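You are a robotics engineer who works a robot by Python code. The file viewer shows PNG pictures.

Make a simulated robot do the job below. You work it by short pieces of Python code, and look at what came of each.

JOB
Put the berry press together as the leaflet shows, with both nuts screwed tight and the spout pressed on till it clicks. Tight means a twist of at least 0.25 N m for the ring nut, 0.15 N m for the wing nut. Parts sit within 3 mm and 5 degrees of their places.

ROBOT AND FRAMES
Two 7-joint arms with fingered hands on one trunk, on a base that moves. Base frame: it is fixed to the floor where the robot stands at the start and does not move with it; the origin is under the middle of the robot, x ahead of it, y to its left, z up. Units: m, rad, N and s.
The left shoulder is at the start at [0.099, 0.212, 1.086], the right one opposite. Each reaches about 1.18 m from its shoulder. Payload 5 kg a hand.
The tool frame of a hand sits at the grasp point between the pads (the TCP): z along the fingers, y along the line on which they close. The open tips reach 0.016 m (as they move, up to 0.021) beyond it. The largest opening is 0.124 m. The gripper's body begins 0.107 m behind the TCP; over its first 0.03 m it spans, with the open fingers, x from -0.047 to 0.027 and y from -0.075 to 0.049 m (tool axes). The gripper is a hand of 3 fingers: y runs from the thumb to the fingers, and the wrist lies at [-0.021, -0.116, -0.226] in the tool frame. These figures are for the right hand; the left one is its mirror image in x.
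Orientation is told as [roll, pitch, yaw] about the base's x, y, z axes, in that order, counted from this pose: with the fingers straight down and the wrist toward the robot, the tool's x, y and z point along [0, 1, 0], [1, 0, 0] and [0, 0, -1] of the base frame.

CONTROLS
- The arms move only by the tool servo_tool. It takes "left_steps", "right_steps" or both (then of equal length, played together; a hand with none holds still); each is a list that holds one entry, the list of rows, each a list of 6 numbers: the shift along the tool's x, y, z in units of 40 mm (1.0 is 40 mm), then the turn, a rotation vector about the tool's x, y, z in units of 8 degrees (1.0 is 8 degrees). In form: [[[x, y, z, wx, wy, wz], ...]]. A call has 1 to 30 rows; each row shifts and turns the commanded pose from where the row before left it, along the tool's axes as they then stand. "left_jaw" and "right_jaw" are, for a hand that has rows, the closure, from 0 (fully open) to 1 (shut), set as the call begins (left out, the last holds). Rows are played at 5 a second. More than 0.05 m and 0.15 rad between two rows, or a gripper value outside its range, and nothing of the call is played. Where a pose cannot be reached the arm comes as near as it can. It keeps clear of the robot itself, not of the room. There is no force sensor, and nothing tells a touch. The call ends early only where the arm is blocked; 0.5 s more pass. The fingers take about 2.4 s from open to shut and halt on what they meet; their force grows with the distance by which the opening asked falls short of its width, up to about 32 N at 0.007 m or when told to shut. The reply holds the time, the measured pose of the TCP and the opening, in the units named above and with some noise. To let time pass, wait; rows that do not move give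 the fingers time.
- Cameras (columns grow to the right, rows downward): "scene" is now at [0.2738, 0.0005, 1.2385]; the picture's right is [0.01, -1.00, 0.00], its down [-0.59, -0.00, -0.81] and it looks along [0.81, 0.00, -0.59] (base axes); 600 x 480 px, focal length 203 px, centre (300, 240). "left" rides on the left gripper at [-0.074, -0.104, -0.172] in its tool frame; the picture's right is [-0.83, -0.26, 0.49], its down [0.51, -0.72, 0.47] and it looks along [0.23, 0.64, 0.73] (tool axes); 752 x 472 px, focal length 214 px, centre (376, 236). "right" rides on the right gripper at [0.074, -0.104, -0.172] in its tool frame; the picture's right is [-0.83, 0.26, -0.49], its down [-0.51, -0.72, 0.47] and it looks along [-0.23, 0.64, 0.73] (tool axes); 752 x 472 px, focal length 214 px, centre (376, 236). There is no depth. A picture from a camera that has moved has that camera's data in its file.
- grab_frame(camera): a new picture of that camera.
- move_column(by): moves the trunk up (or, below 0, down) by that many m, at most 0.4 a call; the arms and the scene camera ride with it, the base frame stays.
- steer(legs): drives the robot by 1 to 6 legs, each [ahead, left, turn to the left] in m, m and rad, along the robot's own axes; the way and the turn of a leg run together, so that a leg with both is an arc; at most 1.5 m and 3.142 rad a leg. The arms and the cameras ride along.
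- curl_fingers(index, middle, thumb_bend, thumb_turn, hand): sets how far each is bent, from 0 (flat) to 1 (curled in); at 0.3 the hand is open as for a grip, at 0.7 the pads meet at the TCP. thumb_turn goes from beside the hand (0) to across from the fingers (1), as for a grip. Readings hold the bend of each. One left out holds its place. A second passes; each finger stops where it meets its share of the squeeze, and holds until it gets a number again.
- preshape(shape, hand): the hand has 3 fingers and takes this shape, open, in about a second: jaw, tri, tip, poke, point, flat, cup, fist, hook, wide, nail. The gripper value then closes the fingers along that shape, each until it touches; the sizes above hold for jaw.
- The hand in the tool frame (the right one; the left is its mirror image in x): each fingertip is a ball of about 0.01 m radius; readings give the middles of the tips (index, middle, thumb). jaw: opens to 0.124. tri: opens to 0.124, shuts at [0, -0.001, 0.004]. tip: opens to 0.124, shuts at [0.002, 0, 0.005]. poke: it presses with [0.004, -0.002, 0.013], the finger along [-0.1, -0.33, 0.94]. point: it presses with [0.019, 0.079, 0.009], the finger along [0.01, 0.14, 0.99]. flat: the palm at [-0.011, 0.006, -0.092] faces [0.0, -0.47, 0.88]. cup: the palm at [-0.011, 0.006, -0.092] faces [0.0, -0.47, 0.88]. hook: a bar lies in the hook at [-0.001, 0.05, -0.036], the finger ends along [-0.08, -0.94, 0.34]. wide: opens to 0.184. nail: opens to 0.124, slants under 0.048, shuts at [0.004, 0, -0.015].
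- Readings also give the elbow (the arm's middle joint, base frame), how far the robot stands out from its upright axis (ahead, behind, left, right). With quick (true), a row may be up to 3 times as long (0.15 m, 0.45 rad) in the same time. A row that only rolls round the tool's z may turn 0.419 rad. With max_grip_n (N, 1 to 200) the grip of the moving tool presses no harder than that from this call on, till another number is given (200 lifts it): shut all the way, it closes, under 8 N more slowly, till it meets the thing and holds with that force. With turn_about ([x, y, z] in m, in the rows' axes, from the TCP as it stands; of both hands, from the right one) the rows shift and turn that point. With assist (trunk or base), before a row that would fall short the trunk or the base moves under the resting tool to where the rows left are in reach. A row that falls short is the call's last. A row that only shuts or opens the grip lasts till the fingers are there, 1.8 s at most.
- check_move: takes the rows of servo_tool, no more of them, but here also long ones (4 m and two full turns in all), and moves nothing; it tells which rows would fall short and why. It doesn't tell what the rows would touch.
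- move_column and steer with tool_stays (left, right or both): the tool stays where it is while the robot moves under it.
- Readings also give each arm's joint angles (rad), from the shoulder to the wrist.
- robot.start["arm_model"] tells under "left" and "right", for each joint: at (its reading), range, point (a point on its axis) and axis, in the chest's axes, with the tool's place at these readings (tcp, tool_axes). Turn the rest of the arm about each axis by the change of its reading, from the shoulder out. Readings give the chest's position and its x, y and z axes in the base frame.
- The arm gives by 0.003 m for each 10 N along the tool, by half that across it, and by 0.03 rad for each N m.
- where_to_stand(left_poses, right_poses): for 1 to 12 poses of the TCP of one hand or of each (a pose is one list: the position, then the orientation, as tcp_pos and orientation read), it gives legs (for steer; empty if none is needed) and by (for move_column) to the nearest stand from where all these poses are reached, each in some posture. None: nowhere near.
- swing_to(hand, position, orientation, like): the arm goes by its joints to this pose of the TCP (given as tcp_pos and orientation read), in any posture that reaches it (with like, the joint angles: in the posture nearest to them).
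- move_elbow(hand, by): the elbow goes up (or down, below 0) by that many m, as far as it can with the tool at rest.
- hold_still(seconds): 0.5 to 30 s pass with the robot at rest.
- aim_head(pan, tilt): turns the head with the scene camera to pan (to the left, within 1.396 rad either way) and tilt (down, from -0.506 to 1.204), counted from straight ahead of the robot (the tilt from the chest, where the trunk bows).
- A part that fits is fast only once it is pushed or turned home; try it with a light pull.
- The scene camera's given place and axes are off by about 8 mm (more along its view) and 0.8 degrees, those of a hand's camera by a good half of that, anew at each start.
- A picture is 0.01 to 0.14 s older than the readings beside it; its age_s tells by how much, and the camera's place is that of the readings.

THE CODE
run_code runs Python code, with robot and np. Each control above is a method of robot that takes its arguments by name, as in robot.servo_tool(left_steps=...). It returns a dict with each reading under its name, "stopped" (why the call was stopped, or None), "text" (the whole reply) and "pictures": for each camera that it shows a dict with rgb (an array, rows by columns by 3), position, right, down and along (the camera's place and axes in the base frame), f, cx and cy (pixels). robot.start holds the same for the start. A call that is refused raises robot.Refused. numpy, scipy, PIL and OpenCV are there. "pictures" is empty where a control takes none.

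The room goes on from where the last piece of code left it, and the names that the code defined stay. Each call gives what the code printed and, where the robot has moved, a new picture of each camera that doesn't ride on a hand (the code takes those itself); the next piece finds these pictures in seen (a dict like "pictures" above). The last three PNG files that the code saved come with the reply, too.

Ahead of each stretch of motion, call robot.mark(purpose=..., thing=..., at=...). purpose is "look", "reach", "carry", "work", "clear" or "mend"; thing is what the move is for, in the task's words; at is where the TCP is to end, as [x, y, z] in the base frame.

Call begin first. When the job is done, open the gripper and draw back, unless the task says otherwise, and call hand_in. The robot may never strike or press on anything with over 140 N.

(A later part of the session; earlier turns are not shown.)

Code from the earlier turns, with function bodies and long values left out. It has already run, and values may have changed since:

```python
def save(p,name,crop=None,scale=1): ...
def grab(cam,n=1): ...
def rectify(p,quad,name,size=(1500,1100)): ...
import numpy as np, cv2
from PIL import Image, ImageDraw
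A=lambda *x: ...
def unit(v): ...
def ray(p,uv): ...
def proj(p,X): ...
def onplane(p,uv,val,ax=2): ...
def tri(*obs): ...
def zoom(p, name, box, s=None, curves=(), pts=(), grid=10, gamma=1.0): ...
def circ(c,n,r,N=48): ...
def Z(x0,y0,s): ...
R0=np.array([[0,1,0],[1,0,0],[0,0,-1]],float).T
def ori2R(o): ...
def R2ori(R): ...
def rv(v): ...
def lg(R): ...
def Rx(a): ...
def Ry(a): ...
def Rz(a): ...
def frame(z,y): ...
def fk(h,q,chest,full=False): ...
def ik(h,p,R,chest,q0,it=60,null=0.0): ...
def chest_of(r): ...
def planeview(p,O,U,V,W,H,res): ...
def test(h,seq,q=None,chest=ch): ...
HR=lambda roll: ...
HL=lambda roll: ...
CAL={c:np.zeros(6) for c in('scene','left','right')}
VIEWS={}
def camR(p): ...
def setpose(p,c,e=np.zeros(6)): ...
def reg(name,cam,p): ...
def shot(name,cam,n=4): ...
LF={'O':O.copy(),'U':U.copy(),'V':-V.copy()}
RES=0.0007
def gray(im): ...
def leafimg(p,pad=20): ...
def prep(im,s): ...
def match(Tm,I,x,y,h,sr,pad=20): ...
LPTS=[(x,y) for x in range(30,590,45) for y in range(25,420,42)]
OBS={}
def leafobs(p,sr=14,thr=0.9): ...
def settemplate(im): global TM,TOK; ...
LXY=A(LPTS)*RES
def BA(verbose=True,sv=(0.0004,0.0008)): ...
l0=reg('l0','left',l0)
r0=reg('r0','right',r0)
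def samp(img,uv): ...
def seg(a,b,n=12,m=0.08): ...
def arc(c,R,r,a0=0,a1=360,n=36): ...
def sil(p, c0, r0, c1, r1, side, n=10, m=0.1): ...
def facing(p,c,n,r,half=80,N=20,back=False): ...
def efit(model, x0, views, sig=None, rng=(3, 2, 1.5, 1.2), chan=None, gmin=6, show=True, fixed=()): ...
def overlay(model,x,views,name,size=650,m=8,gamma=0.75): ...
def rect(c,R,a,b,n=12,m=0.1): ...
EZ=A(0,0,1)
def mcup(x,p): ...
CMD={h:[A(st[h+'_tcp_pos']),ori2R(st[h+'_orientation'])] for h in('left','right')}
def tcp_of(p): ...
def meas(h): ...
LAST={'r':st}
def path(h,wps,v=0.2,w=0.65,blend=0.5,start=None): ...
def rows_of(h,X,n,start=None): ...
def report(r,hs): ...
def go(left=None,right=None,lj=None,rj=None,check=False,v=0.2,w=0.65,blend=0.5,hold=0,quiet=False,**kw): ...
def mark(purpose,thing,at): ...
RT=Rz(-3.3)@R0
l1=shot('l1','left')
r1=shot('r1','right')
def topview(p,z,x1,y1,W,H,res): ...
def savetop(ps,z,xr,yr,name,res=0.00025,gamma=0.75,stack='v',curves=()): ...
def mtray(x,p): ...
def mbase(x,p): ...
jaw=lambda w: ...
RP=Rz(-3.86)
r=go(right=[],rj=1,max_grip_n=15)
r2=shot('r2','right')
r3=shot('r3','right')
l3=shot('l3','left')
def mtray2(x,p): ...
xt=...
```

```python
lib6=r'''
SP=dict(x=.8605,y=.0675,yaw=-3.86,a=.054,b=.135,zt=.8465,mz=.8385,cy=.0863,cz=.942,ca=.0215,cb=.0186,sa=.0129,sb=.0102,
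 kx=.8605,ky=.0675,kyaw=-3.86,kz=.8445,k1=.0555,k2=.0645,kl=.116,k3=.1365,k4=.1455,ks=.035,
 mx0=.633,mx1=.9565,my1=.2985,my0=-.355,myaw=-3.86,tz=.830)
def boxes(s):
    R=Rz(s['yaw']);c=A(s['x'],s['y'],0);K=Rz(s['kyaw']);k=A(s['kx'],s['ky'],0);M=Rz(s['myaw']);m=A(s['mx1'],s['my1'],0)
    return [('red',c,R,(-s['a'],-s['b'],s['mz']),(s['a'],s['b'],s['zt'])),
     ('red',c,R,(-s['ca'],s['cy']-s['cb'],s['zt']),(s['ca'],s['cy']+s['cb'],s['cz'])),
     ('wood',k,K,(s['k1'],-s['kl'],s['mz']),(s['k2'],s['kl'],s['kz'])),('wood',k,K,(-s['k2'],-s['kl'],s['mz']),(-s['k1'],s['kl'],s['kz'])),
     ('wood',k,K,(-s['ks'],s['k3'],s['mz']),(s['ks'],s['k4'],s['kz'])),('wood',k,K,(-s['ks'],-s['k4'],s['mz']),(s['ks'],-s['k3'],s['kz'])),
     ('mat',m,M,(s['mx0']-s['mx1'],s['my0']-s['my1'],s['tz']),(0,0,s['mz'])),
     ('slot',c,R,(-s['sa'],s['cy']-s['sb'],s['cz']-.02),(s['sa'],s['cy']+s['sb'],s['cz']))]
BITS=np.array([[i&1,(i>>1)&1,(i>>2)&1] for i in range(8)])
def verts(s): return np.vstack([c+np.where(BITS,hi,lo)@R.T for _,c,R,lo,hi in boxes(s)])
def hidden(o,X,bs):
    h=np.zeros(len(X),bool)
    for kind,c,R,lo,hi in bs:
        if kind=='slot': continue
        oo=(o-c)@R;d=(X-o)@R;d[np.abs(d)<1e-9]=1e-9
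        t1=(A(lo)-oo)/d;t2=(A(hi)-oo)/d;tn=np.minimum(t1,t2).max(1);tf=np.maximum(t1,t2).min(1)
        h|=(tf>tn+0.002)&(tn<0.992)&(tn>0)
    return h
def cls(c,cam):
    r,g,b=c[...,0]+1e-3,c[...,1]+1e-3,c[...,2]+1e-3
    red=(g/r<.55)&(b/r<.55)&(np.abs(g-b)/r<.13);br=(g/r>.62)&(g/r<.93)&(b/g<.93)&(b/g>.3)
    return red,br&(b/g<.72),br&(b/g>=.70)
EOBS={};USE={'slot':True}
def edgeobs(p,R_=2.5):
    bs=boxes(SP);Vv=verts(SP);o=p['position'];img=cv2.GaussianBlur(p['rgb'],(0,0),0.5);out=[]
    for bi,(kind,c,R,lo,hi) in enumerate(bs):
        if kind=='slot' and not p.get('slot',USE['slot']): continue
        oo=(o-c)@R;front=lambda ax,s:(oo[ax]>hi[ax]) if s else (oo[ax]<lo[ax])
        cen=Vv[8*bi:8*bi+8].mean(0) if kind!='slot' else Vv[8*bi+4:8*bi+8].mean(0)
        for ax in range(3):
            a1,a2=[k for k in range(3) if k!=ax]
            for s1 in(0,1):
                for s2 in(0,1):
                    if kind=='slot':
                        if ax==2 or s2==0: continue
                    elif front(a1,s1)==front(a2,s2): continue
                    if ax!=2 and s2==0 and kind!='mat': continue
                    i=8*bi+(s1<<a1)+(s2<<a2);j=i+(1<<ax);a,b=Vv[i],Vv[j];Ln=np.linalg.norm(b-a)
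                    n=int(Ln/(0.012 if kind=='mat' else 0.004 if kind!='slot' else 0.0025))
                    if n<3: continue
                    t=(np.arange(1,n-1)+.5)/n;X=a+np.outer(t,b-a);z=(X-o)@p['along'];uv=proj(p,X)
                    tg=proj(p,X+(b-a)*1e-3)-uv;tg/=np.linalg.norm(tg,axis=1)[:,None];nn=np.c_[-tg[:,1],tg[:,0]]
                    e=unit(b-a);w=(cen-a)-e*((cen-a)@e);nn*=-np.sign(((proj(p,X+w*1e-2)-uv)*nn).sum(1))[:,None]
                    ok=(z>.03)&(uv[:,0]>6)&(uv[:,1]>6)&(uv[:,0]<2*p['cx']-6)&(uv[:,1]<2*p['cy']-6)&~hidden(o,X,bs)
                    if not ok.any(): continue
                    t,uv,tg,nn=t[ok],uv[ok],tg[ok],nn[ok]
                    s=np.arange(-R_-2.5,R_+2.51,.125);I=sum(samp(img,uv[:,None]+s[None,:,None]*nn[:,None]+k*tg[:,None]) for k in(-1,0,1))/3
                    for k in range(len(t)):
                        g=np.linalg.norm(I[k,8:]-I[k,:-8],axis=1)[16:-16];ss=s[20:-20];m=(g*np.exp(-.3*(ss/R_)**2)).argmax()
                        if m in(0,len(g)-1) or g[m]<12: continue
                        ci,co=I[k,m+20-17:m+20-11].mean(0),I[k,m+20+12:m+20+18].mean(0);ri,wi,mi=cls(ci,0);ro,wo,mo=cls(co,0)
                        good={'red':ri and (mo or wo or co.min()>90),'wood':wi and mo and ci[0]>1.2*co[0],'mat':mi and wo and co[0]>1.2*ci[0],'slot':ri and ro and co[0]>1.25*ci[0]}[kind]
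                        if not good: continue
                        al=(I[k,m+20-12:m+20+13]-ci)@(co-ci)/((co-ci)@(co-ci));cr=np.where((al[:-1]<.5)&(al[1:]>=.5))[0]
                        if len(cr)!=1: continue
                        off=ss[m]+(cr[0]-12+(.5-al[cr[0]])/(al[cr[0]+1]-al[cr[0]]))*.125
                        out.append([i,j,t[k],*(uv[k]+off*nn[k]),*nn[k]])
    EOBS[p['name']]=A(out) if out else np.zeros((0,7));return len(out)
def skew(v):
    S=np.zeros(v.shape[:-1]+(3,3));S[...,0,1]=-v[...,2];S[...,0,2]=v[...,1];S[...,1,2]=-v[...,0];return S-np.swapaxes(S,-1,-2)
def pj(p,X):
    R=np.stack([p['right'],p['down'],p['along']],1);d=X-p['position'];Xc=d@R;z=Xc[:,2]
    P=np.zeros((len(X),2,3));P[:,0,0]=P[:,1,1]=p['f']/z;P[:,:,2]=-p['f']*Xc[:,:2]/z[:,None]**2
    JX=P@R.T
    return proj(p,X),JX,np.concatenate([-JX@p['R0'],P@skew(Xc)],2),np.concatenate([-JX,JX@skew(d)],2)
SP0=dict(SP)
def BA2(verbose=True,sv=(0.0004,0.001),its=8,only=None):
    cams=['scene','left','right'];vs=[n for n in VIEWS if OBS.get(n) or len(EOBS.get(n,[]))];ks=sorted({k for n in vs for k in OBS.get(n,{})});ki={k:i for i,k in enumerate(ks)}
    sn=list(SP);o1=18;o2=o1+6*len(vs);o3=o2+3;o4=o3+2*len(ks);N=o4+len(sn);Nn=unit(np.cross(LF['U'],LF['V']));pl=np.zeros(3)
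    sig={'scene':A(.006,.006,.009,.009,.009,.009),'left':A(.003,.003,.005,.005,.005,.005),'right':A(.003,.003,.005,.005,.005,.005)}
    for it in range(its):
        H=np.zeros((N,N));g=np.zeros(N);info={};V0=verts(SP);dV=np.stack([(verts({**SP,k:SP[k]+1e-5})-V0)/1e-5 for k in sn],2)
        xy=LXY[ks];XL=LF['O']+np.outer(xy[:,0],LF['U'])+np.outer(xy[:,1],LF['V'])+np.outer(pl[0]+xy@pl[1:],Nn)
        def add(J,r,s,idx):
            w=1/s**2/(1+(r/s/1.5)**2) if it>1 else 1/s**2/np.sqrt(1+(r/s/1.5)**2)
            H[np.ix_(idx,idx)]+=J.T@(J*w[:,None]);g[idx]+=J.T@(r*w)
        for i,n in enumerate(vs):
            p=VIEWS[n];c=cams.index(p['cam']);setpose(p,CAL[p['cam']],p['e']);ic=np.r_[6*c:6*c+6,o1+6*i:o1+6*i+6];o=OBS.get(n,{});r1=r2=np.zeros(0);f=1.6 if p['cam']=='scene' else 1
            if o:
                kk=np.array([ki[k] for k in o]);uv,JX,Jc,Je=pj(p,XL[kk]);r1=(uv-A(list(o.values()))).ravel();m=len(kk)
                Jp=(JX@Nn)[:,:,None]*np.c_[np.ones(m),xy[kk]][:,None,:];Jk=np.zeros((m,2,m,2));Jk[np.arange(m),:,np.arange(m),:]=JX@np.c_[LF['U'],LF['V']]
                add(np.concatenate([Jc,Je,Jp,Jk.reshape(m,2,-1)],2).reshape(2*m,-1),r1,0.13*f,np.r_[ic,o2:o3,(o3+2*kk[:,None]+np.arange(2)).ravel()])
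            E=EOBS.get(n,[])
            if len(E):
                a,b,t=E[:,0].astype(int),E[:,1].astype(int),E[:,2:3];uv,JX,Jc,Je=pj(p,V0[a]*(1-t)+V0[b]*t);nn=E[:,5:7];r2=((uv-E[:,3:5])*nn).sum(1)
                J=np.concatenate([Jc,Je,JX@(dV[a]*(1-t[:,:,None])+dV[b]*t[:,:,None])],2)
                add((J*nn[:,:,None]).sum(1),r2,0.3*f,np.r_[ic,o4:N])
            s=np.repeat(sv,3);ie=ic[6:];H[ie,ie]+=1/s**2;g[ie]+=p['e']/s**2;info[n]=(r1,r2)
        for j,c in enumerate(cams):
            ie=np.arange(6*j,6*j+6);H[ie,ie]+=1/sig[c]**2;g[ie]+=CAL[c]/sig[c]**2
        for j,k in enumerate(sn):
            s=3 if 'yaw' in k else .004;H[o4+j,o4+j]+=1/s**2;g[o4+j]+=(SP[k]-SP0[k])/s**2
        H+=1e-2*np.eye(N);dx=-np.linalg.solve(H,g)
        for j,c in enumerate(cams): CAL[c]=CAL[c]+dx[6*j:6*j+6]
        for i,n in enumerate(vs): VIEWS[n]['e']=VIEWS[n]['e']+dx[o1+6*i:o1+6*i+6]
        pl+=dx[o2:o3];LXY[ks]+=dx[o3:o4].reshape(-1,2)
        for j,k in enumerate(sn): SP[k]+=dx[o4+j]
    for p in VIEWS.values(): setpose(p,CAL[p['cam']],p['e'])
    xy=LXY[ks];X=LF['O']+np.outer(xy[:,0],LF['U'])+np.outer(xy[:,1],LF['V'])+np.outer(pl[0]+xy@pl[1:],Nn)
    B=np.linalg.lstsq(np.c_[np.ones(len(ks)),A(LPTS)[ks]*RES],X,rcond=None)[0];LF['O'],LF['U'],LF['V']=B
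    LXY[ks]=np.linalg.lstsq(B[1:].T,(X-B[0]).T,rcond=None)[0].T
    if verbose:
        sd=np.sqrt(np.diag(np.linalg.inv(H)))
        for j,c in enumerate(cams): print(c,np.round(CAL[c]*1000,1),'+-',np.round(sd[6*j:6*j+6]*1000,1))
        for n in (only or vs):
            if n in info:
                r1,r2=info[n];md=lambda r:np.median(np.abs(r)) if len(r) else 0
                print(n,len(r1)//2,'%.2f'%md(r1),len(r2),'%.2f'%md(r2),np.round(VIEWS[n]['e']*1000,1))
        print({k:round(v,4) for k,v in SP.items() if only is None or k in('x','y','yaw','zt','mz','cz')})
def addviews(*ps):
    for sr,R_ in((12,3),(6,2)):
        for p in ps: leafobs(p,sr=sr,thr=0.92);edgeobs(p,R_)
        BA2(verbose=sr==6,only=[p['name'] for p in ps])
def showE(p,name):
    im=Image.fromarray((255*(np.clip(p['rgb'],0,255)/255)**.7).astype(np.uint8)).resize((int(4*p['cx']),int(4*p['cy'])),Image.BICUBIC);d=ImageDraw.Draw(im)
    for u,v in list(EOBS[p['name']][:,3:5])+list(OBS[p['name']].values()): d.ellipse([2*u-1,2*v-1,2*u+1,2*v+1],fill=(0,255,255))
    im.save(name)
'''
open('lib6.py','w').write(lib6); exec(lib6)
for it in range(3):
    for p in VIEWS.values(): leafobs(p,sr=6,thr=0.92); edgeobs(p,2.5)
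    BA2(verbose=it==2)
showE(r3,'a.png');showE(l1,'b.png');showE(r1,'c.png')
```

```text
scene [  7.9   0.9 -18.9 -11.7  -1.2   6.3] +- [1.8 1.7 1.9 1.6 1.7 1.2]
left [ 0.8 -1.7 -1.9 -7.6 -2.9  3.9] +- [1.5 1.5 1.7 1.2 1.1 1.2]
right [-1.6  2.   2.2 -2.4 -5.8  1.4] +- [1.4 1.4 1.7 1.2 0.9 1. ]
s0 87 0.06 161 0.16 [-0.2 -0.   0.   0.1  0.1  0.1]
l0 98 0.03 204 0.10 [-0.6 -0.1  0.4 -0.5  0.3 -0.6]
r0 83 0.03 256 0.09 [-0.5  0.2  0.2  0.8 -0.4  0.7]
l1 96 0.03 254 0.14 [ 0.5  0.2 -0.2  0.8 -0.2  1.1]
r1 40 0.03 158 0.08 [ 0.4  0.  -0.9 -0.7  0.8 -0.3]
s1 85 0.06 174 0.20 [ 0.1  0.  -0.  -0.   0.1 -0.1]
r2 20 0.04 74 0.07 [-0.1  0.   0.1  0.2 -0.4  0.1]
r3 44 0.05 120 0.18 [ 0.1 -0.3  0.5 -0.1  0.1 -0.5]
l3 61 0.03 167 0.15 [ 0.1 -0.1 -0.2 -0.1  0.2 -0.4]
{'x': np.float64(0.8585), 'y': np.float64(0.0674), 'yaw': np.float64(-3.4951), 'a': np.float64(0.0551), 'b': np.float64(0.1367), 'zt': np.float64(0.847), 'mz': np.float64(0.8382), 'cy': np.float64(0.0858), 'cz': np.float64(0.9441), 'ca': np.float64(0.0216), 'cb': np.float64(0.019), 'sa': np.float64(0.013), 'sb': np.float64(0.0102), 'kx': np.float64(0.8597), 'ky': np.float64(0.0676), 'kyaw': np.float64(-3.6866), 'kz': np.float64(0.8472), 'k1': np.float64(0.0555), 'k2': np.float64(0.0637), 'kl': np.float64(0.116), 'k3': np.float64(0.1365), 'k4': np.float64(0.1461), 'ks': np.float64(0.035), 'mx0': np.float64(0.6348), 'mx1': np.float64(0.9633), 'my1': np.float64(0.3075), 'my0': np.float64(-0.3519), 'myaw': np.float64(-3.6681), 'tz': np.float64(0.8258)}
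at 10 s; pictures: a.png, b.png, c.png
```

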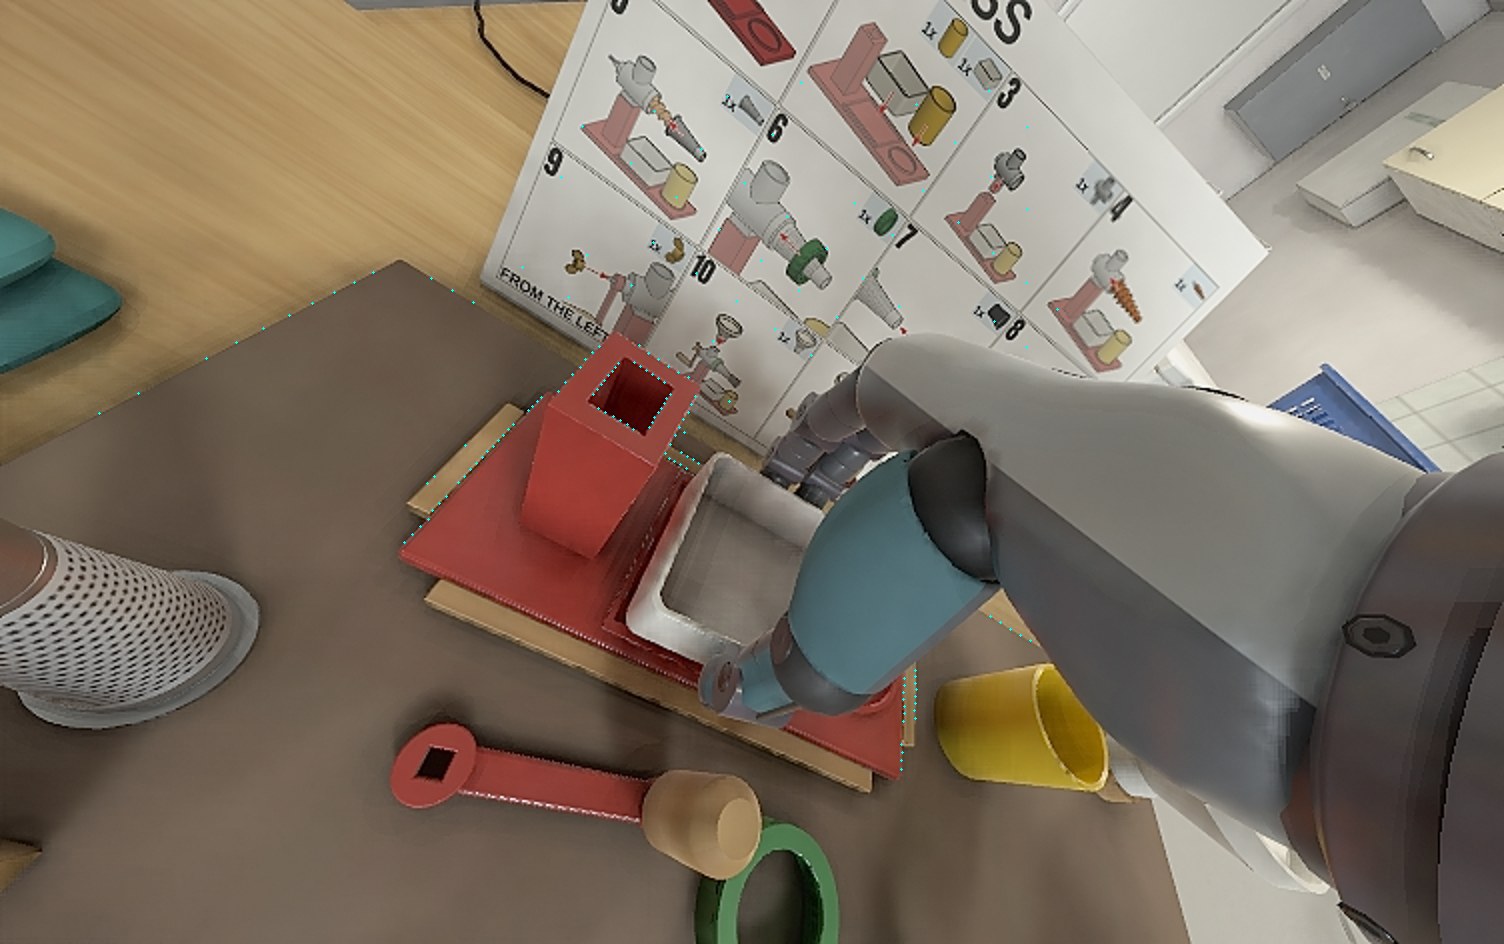

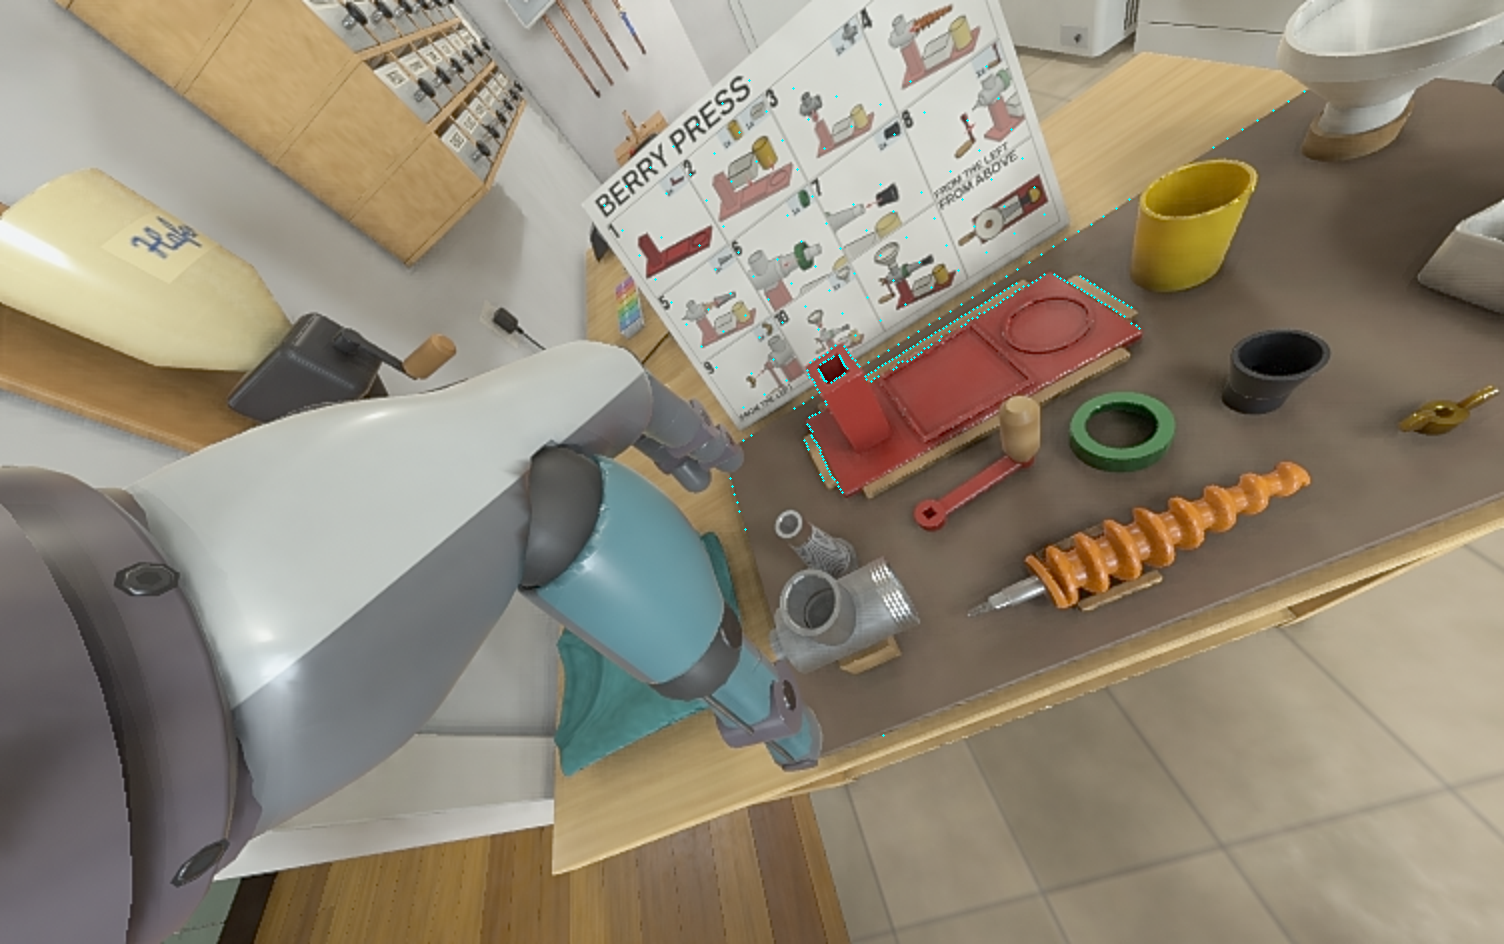

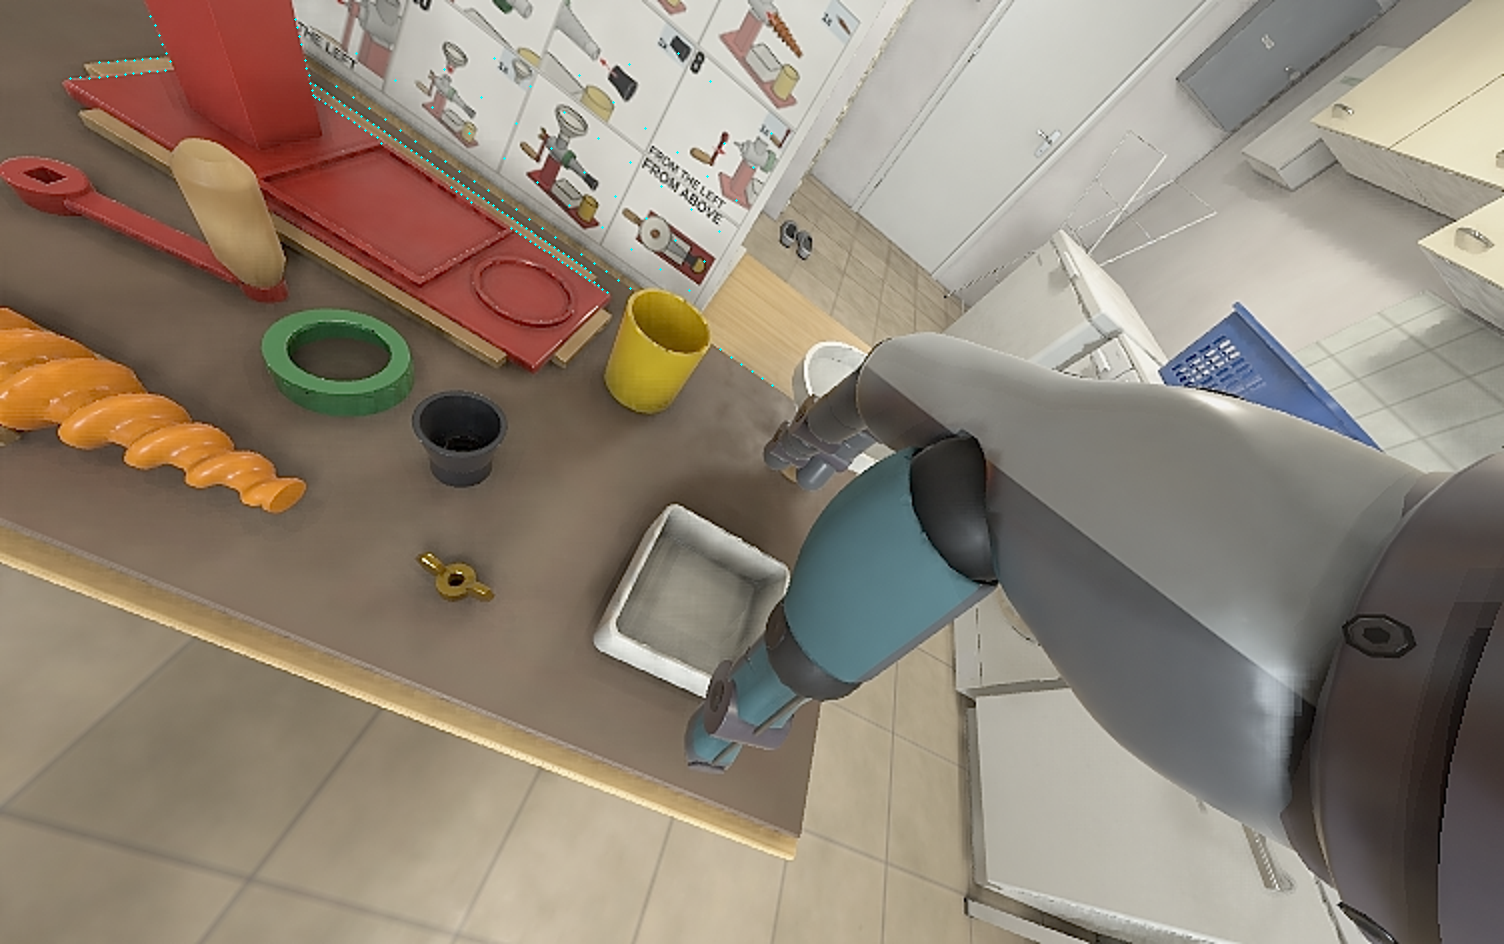

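```python
def mtray2(x,p):
    R=Rz(x['yaw'])@Rx(x['rx'])@Ry(x['ry']);c=A(x['x'],x['y'],x['z0']);e=rect(c+R[:,2]*x['h'],R,x['a'],x['b'],16,.12);b=rect(c,R,x['a'],x['b'],16,.12)
    if p['cam']=='right': return [e[1][8:],b[2],b[3][:6]]
    return [e[0][:10],e[1][11:],b[2][6:],b[3][:5],b[3][-4:]]
a=zoom(r2,'a.png',(290,210,420,350),s=5.5,gamma=.7);b=zoom(r3,'a.png',(290,210,420,350),s=5.5,gamma=.7)
Image.fromarray(np.hstack([a,b])).save('a.png')
xt=efit(mtray2,dict(x=.855,y=.0667,z0=.8645,h=.039,yaw=-3.86,rx=0,ry=0,a=.0405,b=.0455),[r3,l3],sig=dict(a=.0005,b=.0005,h=.001,rx=1,ry=1),rng=(3,2,1.5,1.2),chan=(0,.5,.5))
overlay(mtray2,xt,[r3,l3],'b.png',size=700)
```

```text
a.png box (290, 210, 420, 350) scale 5.5
a.png box (290, 210, 420, 350) scale 5.5
x=0.8559(0.0007) y=0.0644(0.0004) z0=0.8578(0.0012) h=0.0418(0.0014) yaw=-2.9624(0.3236) rx=0.7467(0.6726) ry=-0.8236(1.2540) a=0.0405(0.0005) b=0.0464(0.0003) | n 65 med 0.08
at 10 s; pictures: a.png, b.png
```

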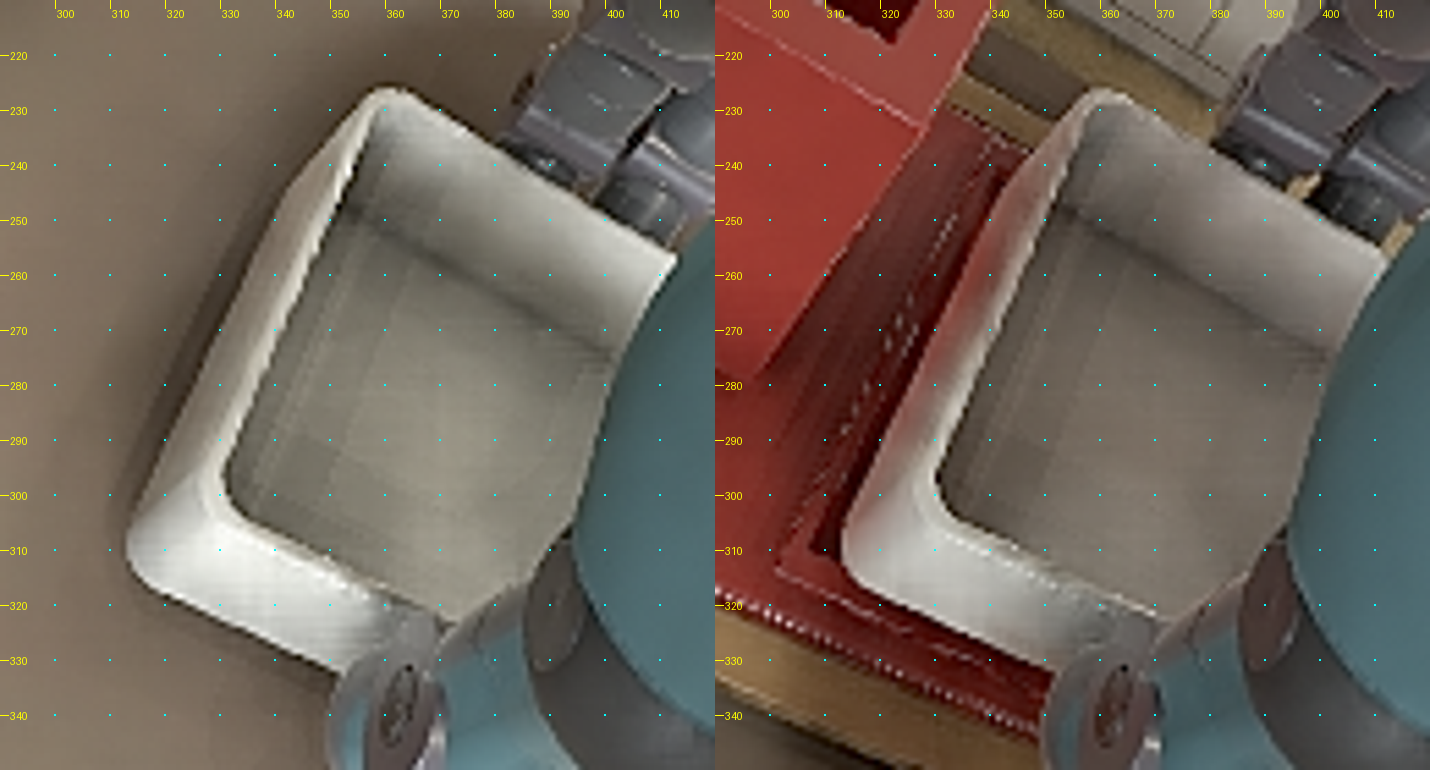

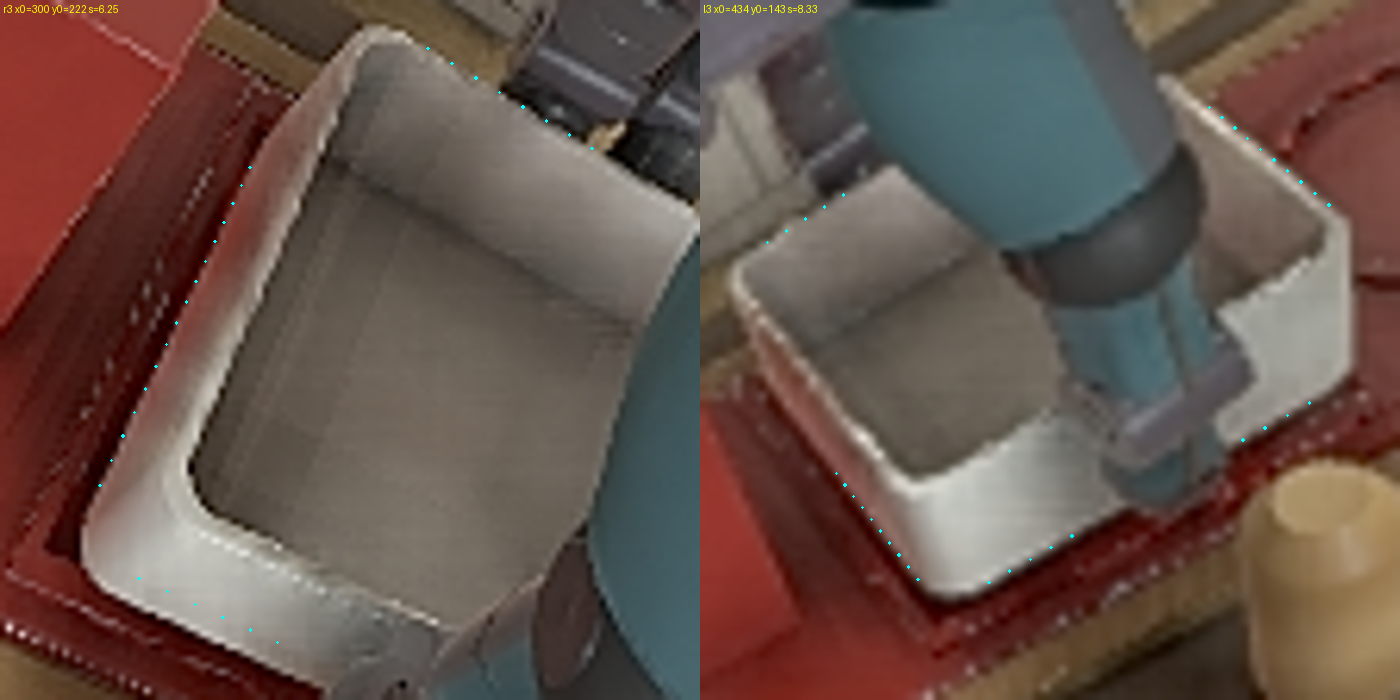

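```python
def mtray2(x,p):
    R=Rz(x['yaw'])@Rx(x['rx'])@Ry(x['ry']);c=A(x['x'],x['y'],x['z0']);e=rect(c+R[:,2]*x['h'],R,x['a'],x['b'],16,.12);b=rect(c,R,x['a'],x['b'],16,.12)
    if p['cam']=='right': return [e[1][8:],b[2],b[3][:6]]
    return [e[0][:10],e[1][11:],b[2][6:],b[3][:5],b[3][-4:]]
for uv in[(322,319.5),(345,330)]: print(onplane(r3,uv,.8642),onplane(r3,uv,.858))
for uv in[(470,212),(500,196)]: print(onplane(l3,uv,.8642),onplane(l3,uv,.858))
xt=efit(mtray2,dict(x=.853,y=.066,z0=.8642,h=.04,yaw=-3.5,rx=0,ry=0,a=.0415,b=.046),[r3,l3],sig=dict(a=.002,b=.002,h=.002,rx=1,ry=1,z0=.002),rng=(4,3,2,1.5,1.2),chan=(0,.5,.5))
overlay(mtray2,xt,[r3,l3],'b.png',size=700)
savetop([l1,r1,r3],0.850,(0.80,0.925),(-0.08,0.22),'a.png',gamma=0.6,curves=rect(A(.8585,.0665,.85),Rz(-3.6),.0435,.0485,2,0)+[circ(A(.853,-.0255,.85),EZ,.03)])
```

```text
[0.8116 0.1018 0.8642] [0.8132 0.1004 0.858 ]
[0.8103 0.0785 0.8642] [0.8119 0.0764 0.858 ]
[0.8132 0.1006 0.8642] [0.8173 0.0991 0.858 ]
[0.8086 0.0475 0.8642] [0.8126 0.0451 0.858 ]
x=0.8502(0.0008) y=0.0667(0.0005) z0=0.8662(0.0008) h=0.0396(0.0016) yaw=-3.1069(0.2479) rx=0.2568(0.5540) ry=0.1156(0.8472) a=0.0408(0.0007) b=0.0456(0.0004) | n 70 med 0.08
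at 10 s; pictures: b.png, a.png
```

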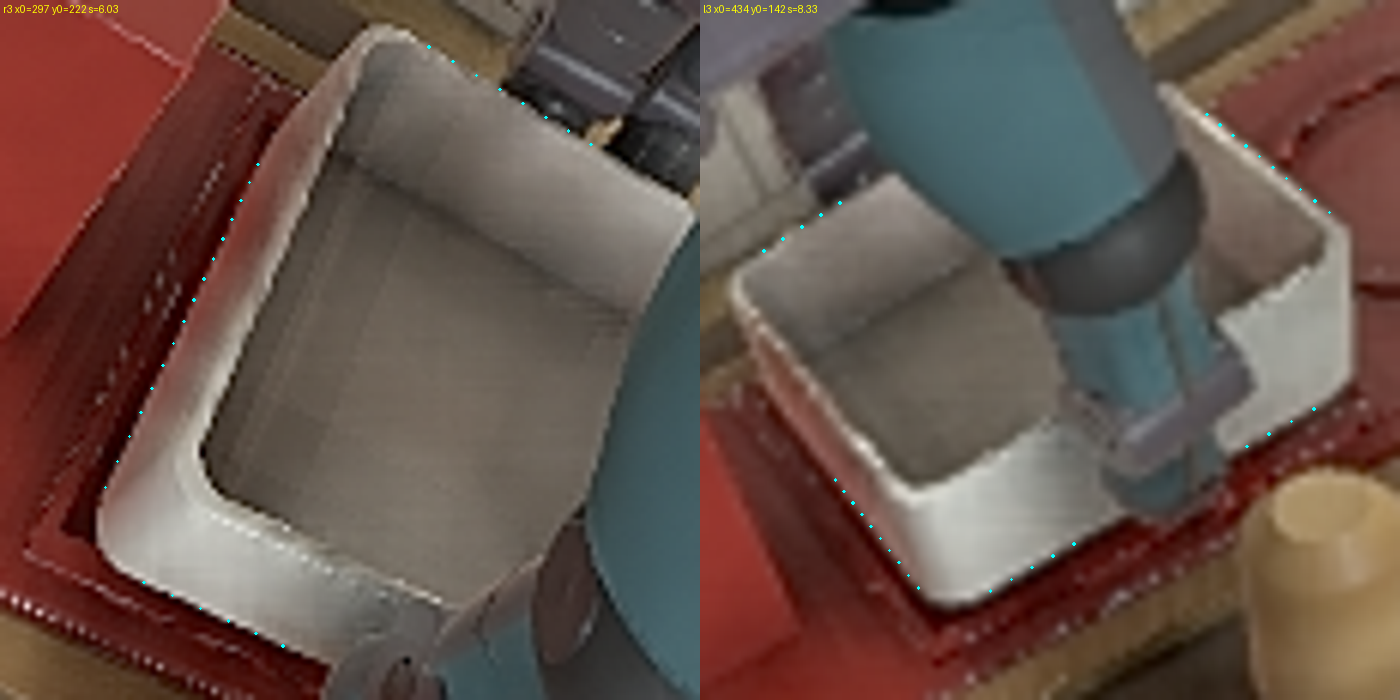

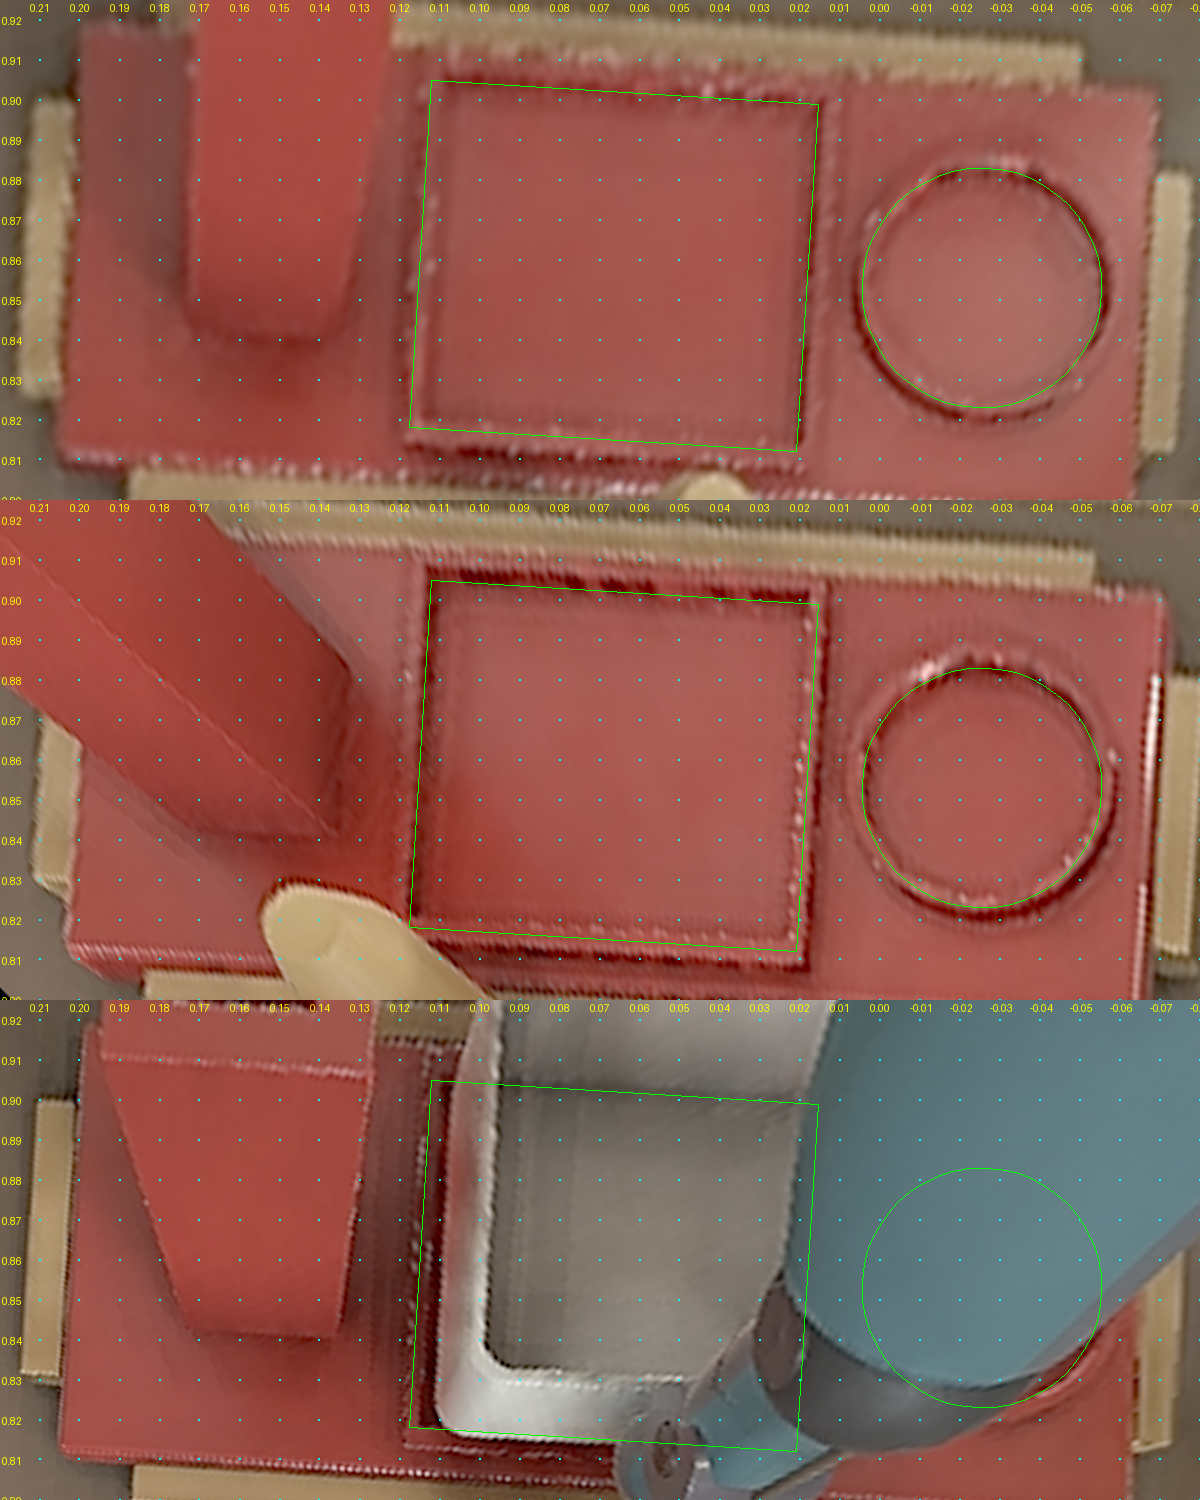

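```python
def tips(h,r=None):
    r=r or LAST['r'];T,R=meas(h);return A(r[h+'_fingertips'])@R.T+T
tp=tips('right');print(tp)
zoom(r3,'a.png',(330,190,450,370),gamma=.6,curves=[circ(t,t-r3['position'],.01) for t in tp])
p,R=CMD['right'];p1=p+A(.0086,-.0002,0)
go(right=[(p1+A(0,0,-.008),Rz(-.5)@R,0.04),((p1[0],p1[1],.8742),None,0.025)])
r4=shot('r4','right');l4=shot('l4','left')
a=zoom(r4,'b.png',(280,200,420,360),s=5,gamma=.6);b=zoom(l4,'b.png',(420,130,540,240),s=800/110,gamma=.6)
Image.fromarray(np.hstack([a,b])).save('b.png')
```

```text
[[0.9041 0.0728 0.887 ]
 [0.9038 0.0492 0.8867]
 [0.8053 0.07   0.8877]]
a.png box (330, 190, 450, 370) scale 6.667
right tcp [0.8666 0.0665 0.8748] err mm [-2.   1.2  0.6] deg [ 0.16 -0.3   0.08] w 0.0765 elbow [ 0.55 -0.32  0.98] q [ 1.94  0.3  -1.18  1.57 -2.45  1.62 -2.01] t 11.1
b.png box (280, 200, 420, 360) scale 5
b.png box (420, 130, 540, 240) scale 7.273
at 11 s; pictures: scene, a.png, b.png
```

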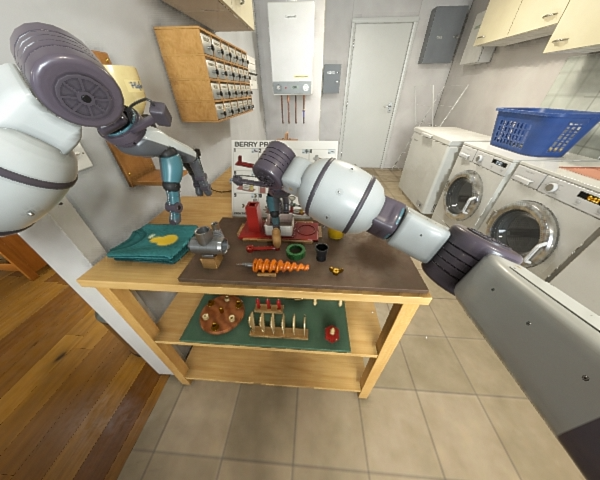

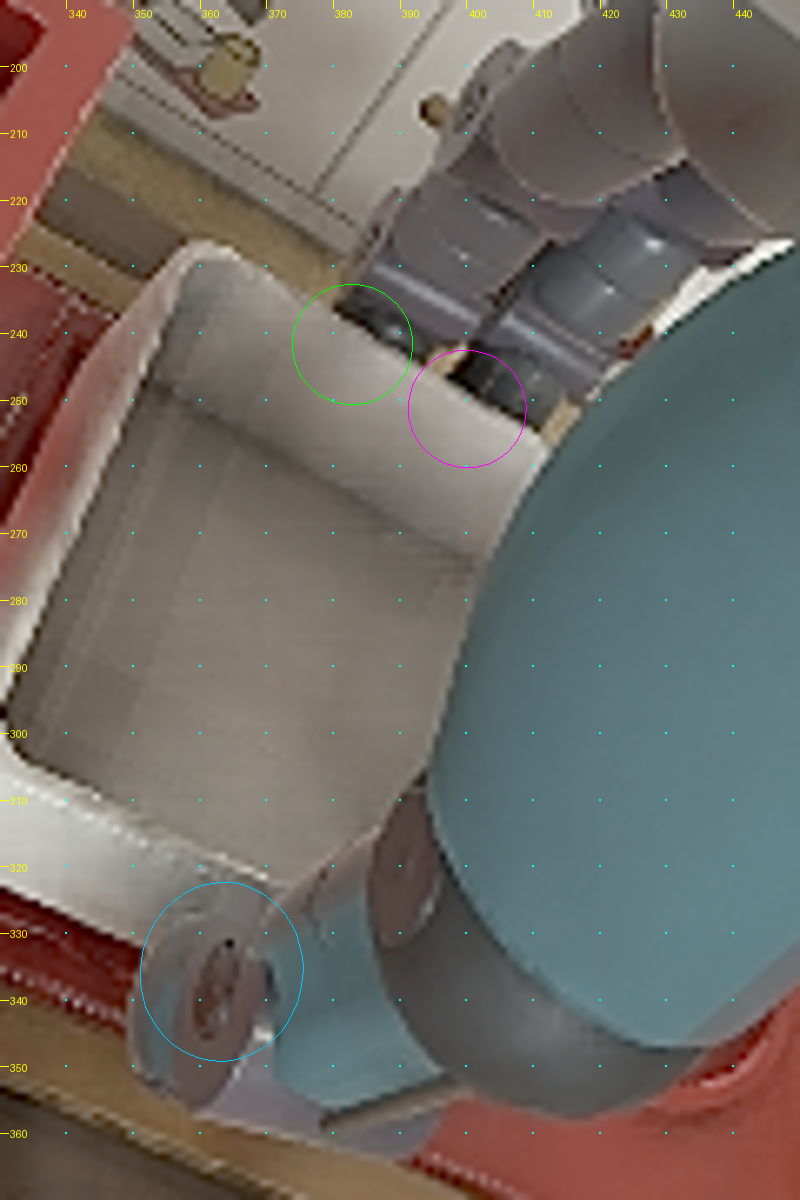

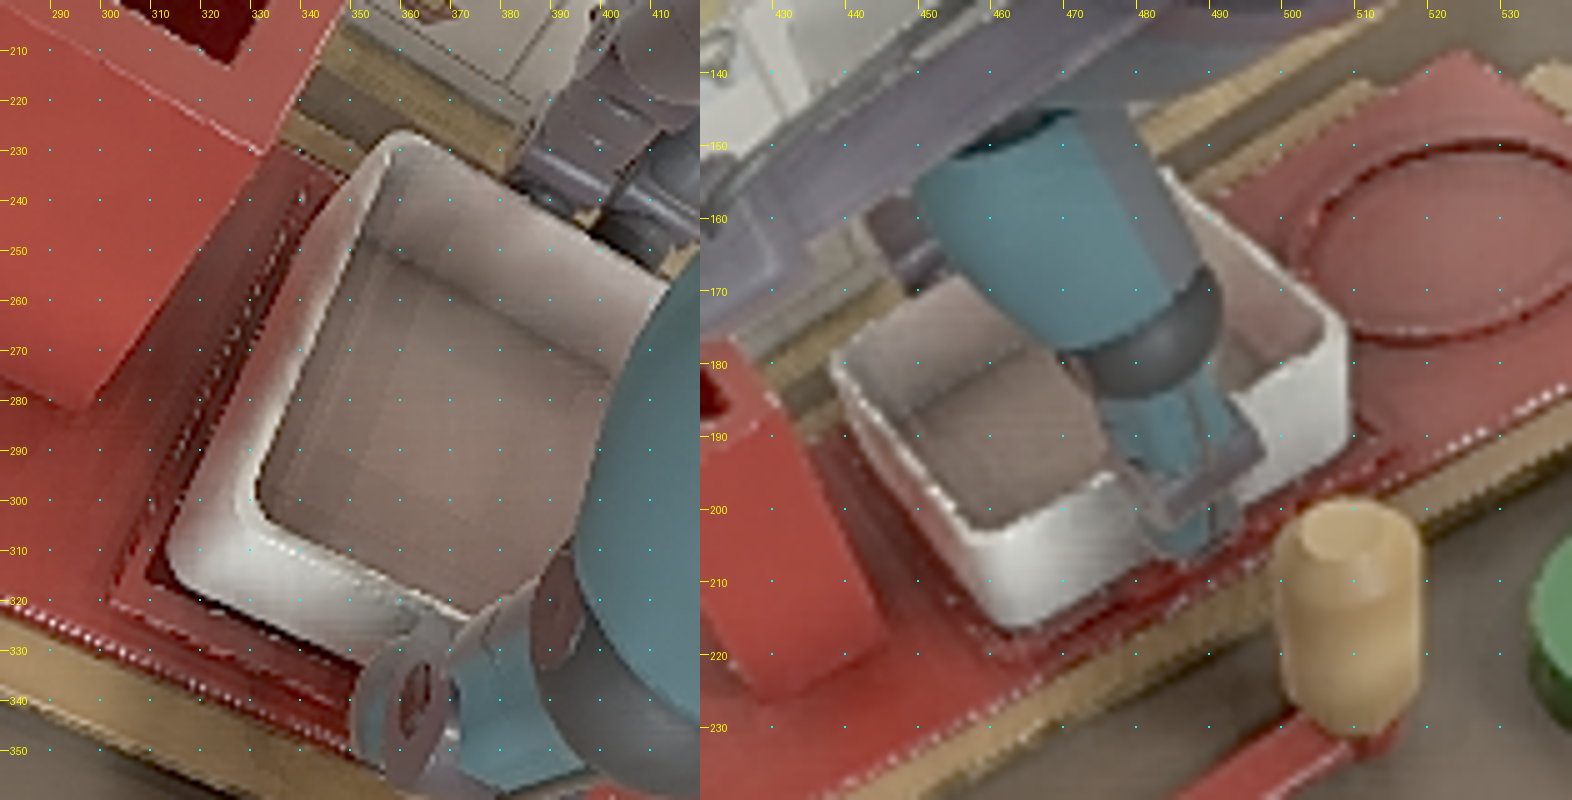

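```python
addviews(r4)
MZ=SP['mz']
def mcup(x,p):
    t=A(x['x'],x['y'],x['z']);b=A(x['x'],x['y'],x['z0'])
    return [facing(p,t,EZ,x['r'],back=True),facing(p,b,EZ,x['rb'],70),sil(p,b,x['rb'],t,x['r'],1),sil(p,b,x['rb'],t,x['r'],-1)]
xc=efit(mcup,dict(x=.8425,y=-.1285,z=.908,z0=MZ,r=.029,rb=.027),[r0,r1,r2,l1],chan=(.5,.5,-1))
RP=Rz(-3.6); EX,EY=RP[:,0],RP[:,1]; Dn=RP@R0
mark('clear','tray',(0.866,0.065,0.94))
go(right=[],rj=jaw(0.100),hold=1,quiet=True)
mark('reach','cup',(xc['x']+.003,xc['y'],0.893))
p=CMD['right'][0];c=A(xc['x']+.005,xc['y']+0.001,0.893)
go(right=[((p[0],p[1],.945),None,.15),((c[0],c[1],.955),Dn),(c,None,.1)])
r5=shot('r5','right');l5=shot('l5','left')
tp=tips('right');print(tp)
zoom(r5,'a.png',(200,100,480,370),gamma=.6,curves=[circ(t,t-r5['position'],.01) for t in tp]);zoom(l5,'b.png',(420,40,660,240),gamma=.6,curves=[circ(t,t-l5['position'],.01) for t in tp])
```

```text
scene [  7.8   1.2 -19.  -11.4  -1.    6. ] +- [1.8 1.7 1.8 1.5 1.6 1.1]
left [ 0.7 -1.5 -2.  -7.5 -3.   3.7] +- [1.4 1.5 1.7 1.1 1.  1.1]
right [-1.5  1.6  1.8 -3.3 -5.6  0.6] +- [1.4 1.4 1.6 1.  0.8 0.9]
r4 40 0.04 132 0.15 [ 0.2  0.1  0.7 -1.2  1.6  0.5]
{'x': np.float64(0.8585), 'y': np.float64(0.0676), 'yaw': np.float64(-3.4871), 'zt': np.float64(0.8468), 'mz': np.float64(0.8381), 'cz': np.float64(0.9441)}
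x=0.8383(0.0001) y=-0.1276(0.0001) z=0.9092(0.0001) z0=0.8410(0.0002) r=0.0298(0.0001) rb=0.0275(0.0001) | n 234 med 0.10
right tcp [ 0.843  -0.126   0.8913] err mm [-0.3  0.6 -1.7] deg [ 0.02  0.03 -0.13] w 0.0995 elbow [ 0.48 -0.48  0.98] q [ 1.87  0.66 -1.06  1.78 -2.33  1.58 -2.15] t 15.6
[[ 0.9025 -0.1207  0.8858]
 [ 0.9016 -0.1442  0.8868]
 [ 0.7821 -0.121   0.8886]]
a.png box (200, 100, 480, 370) scale 4.444
b.png box (420, 40, 660, 240) scale 5.833
at 16 s; pictures: scene, a.png, b.png
```

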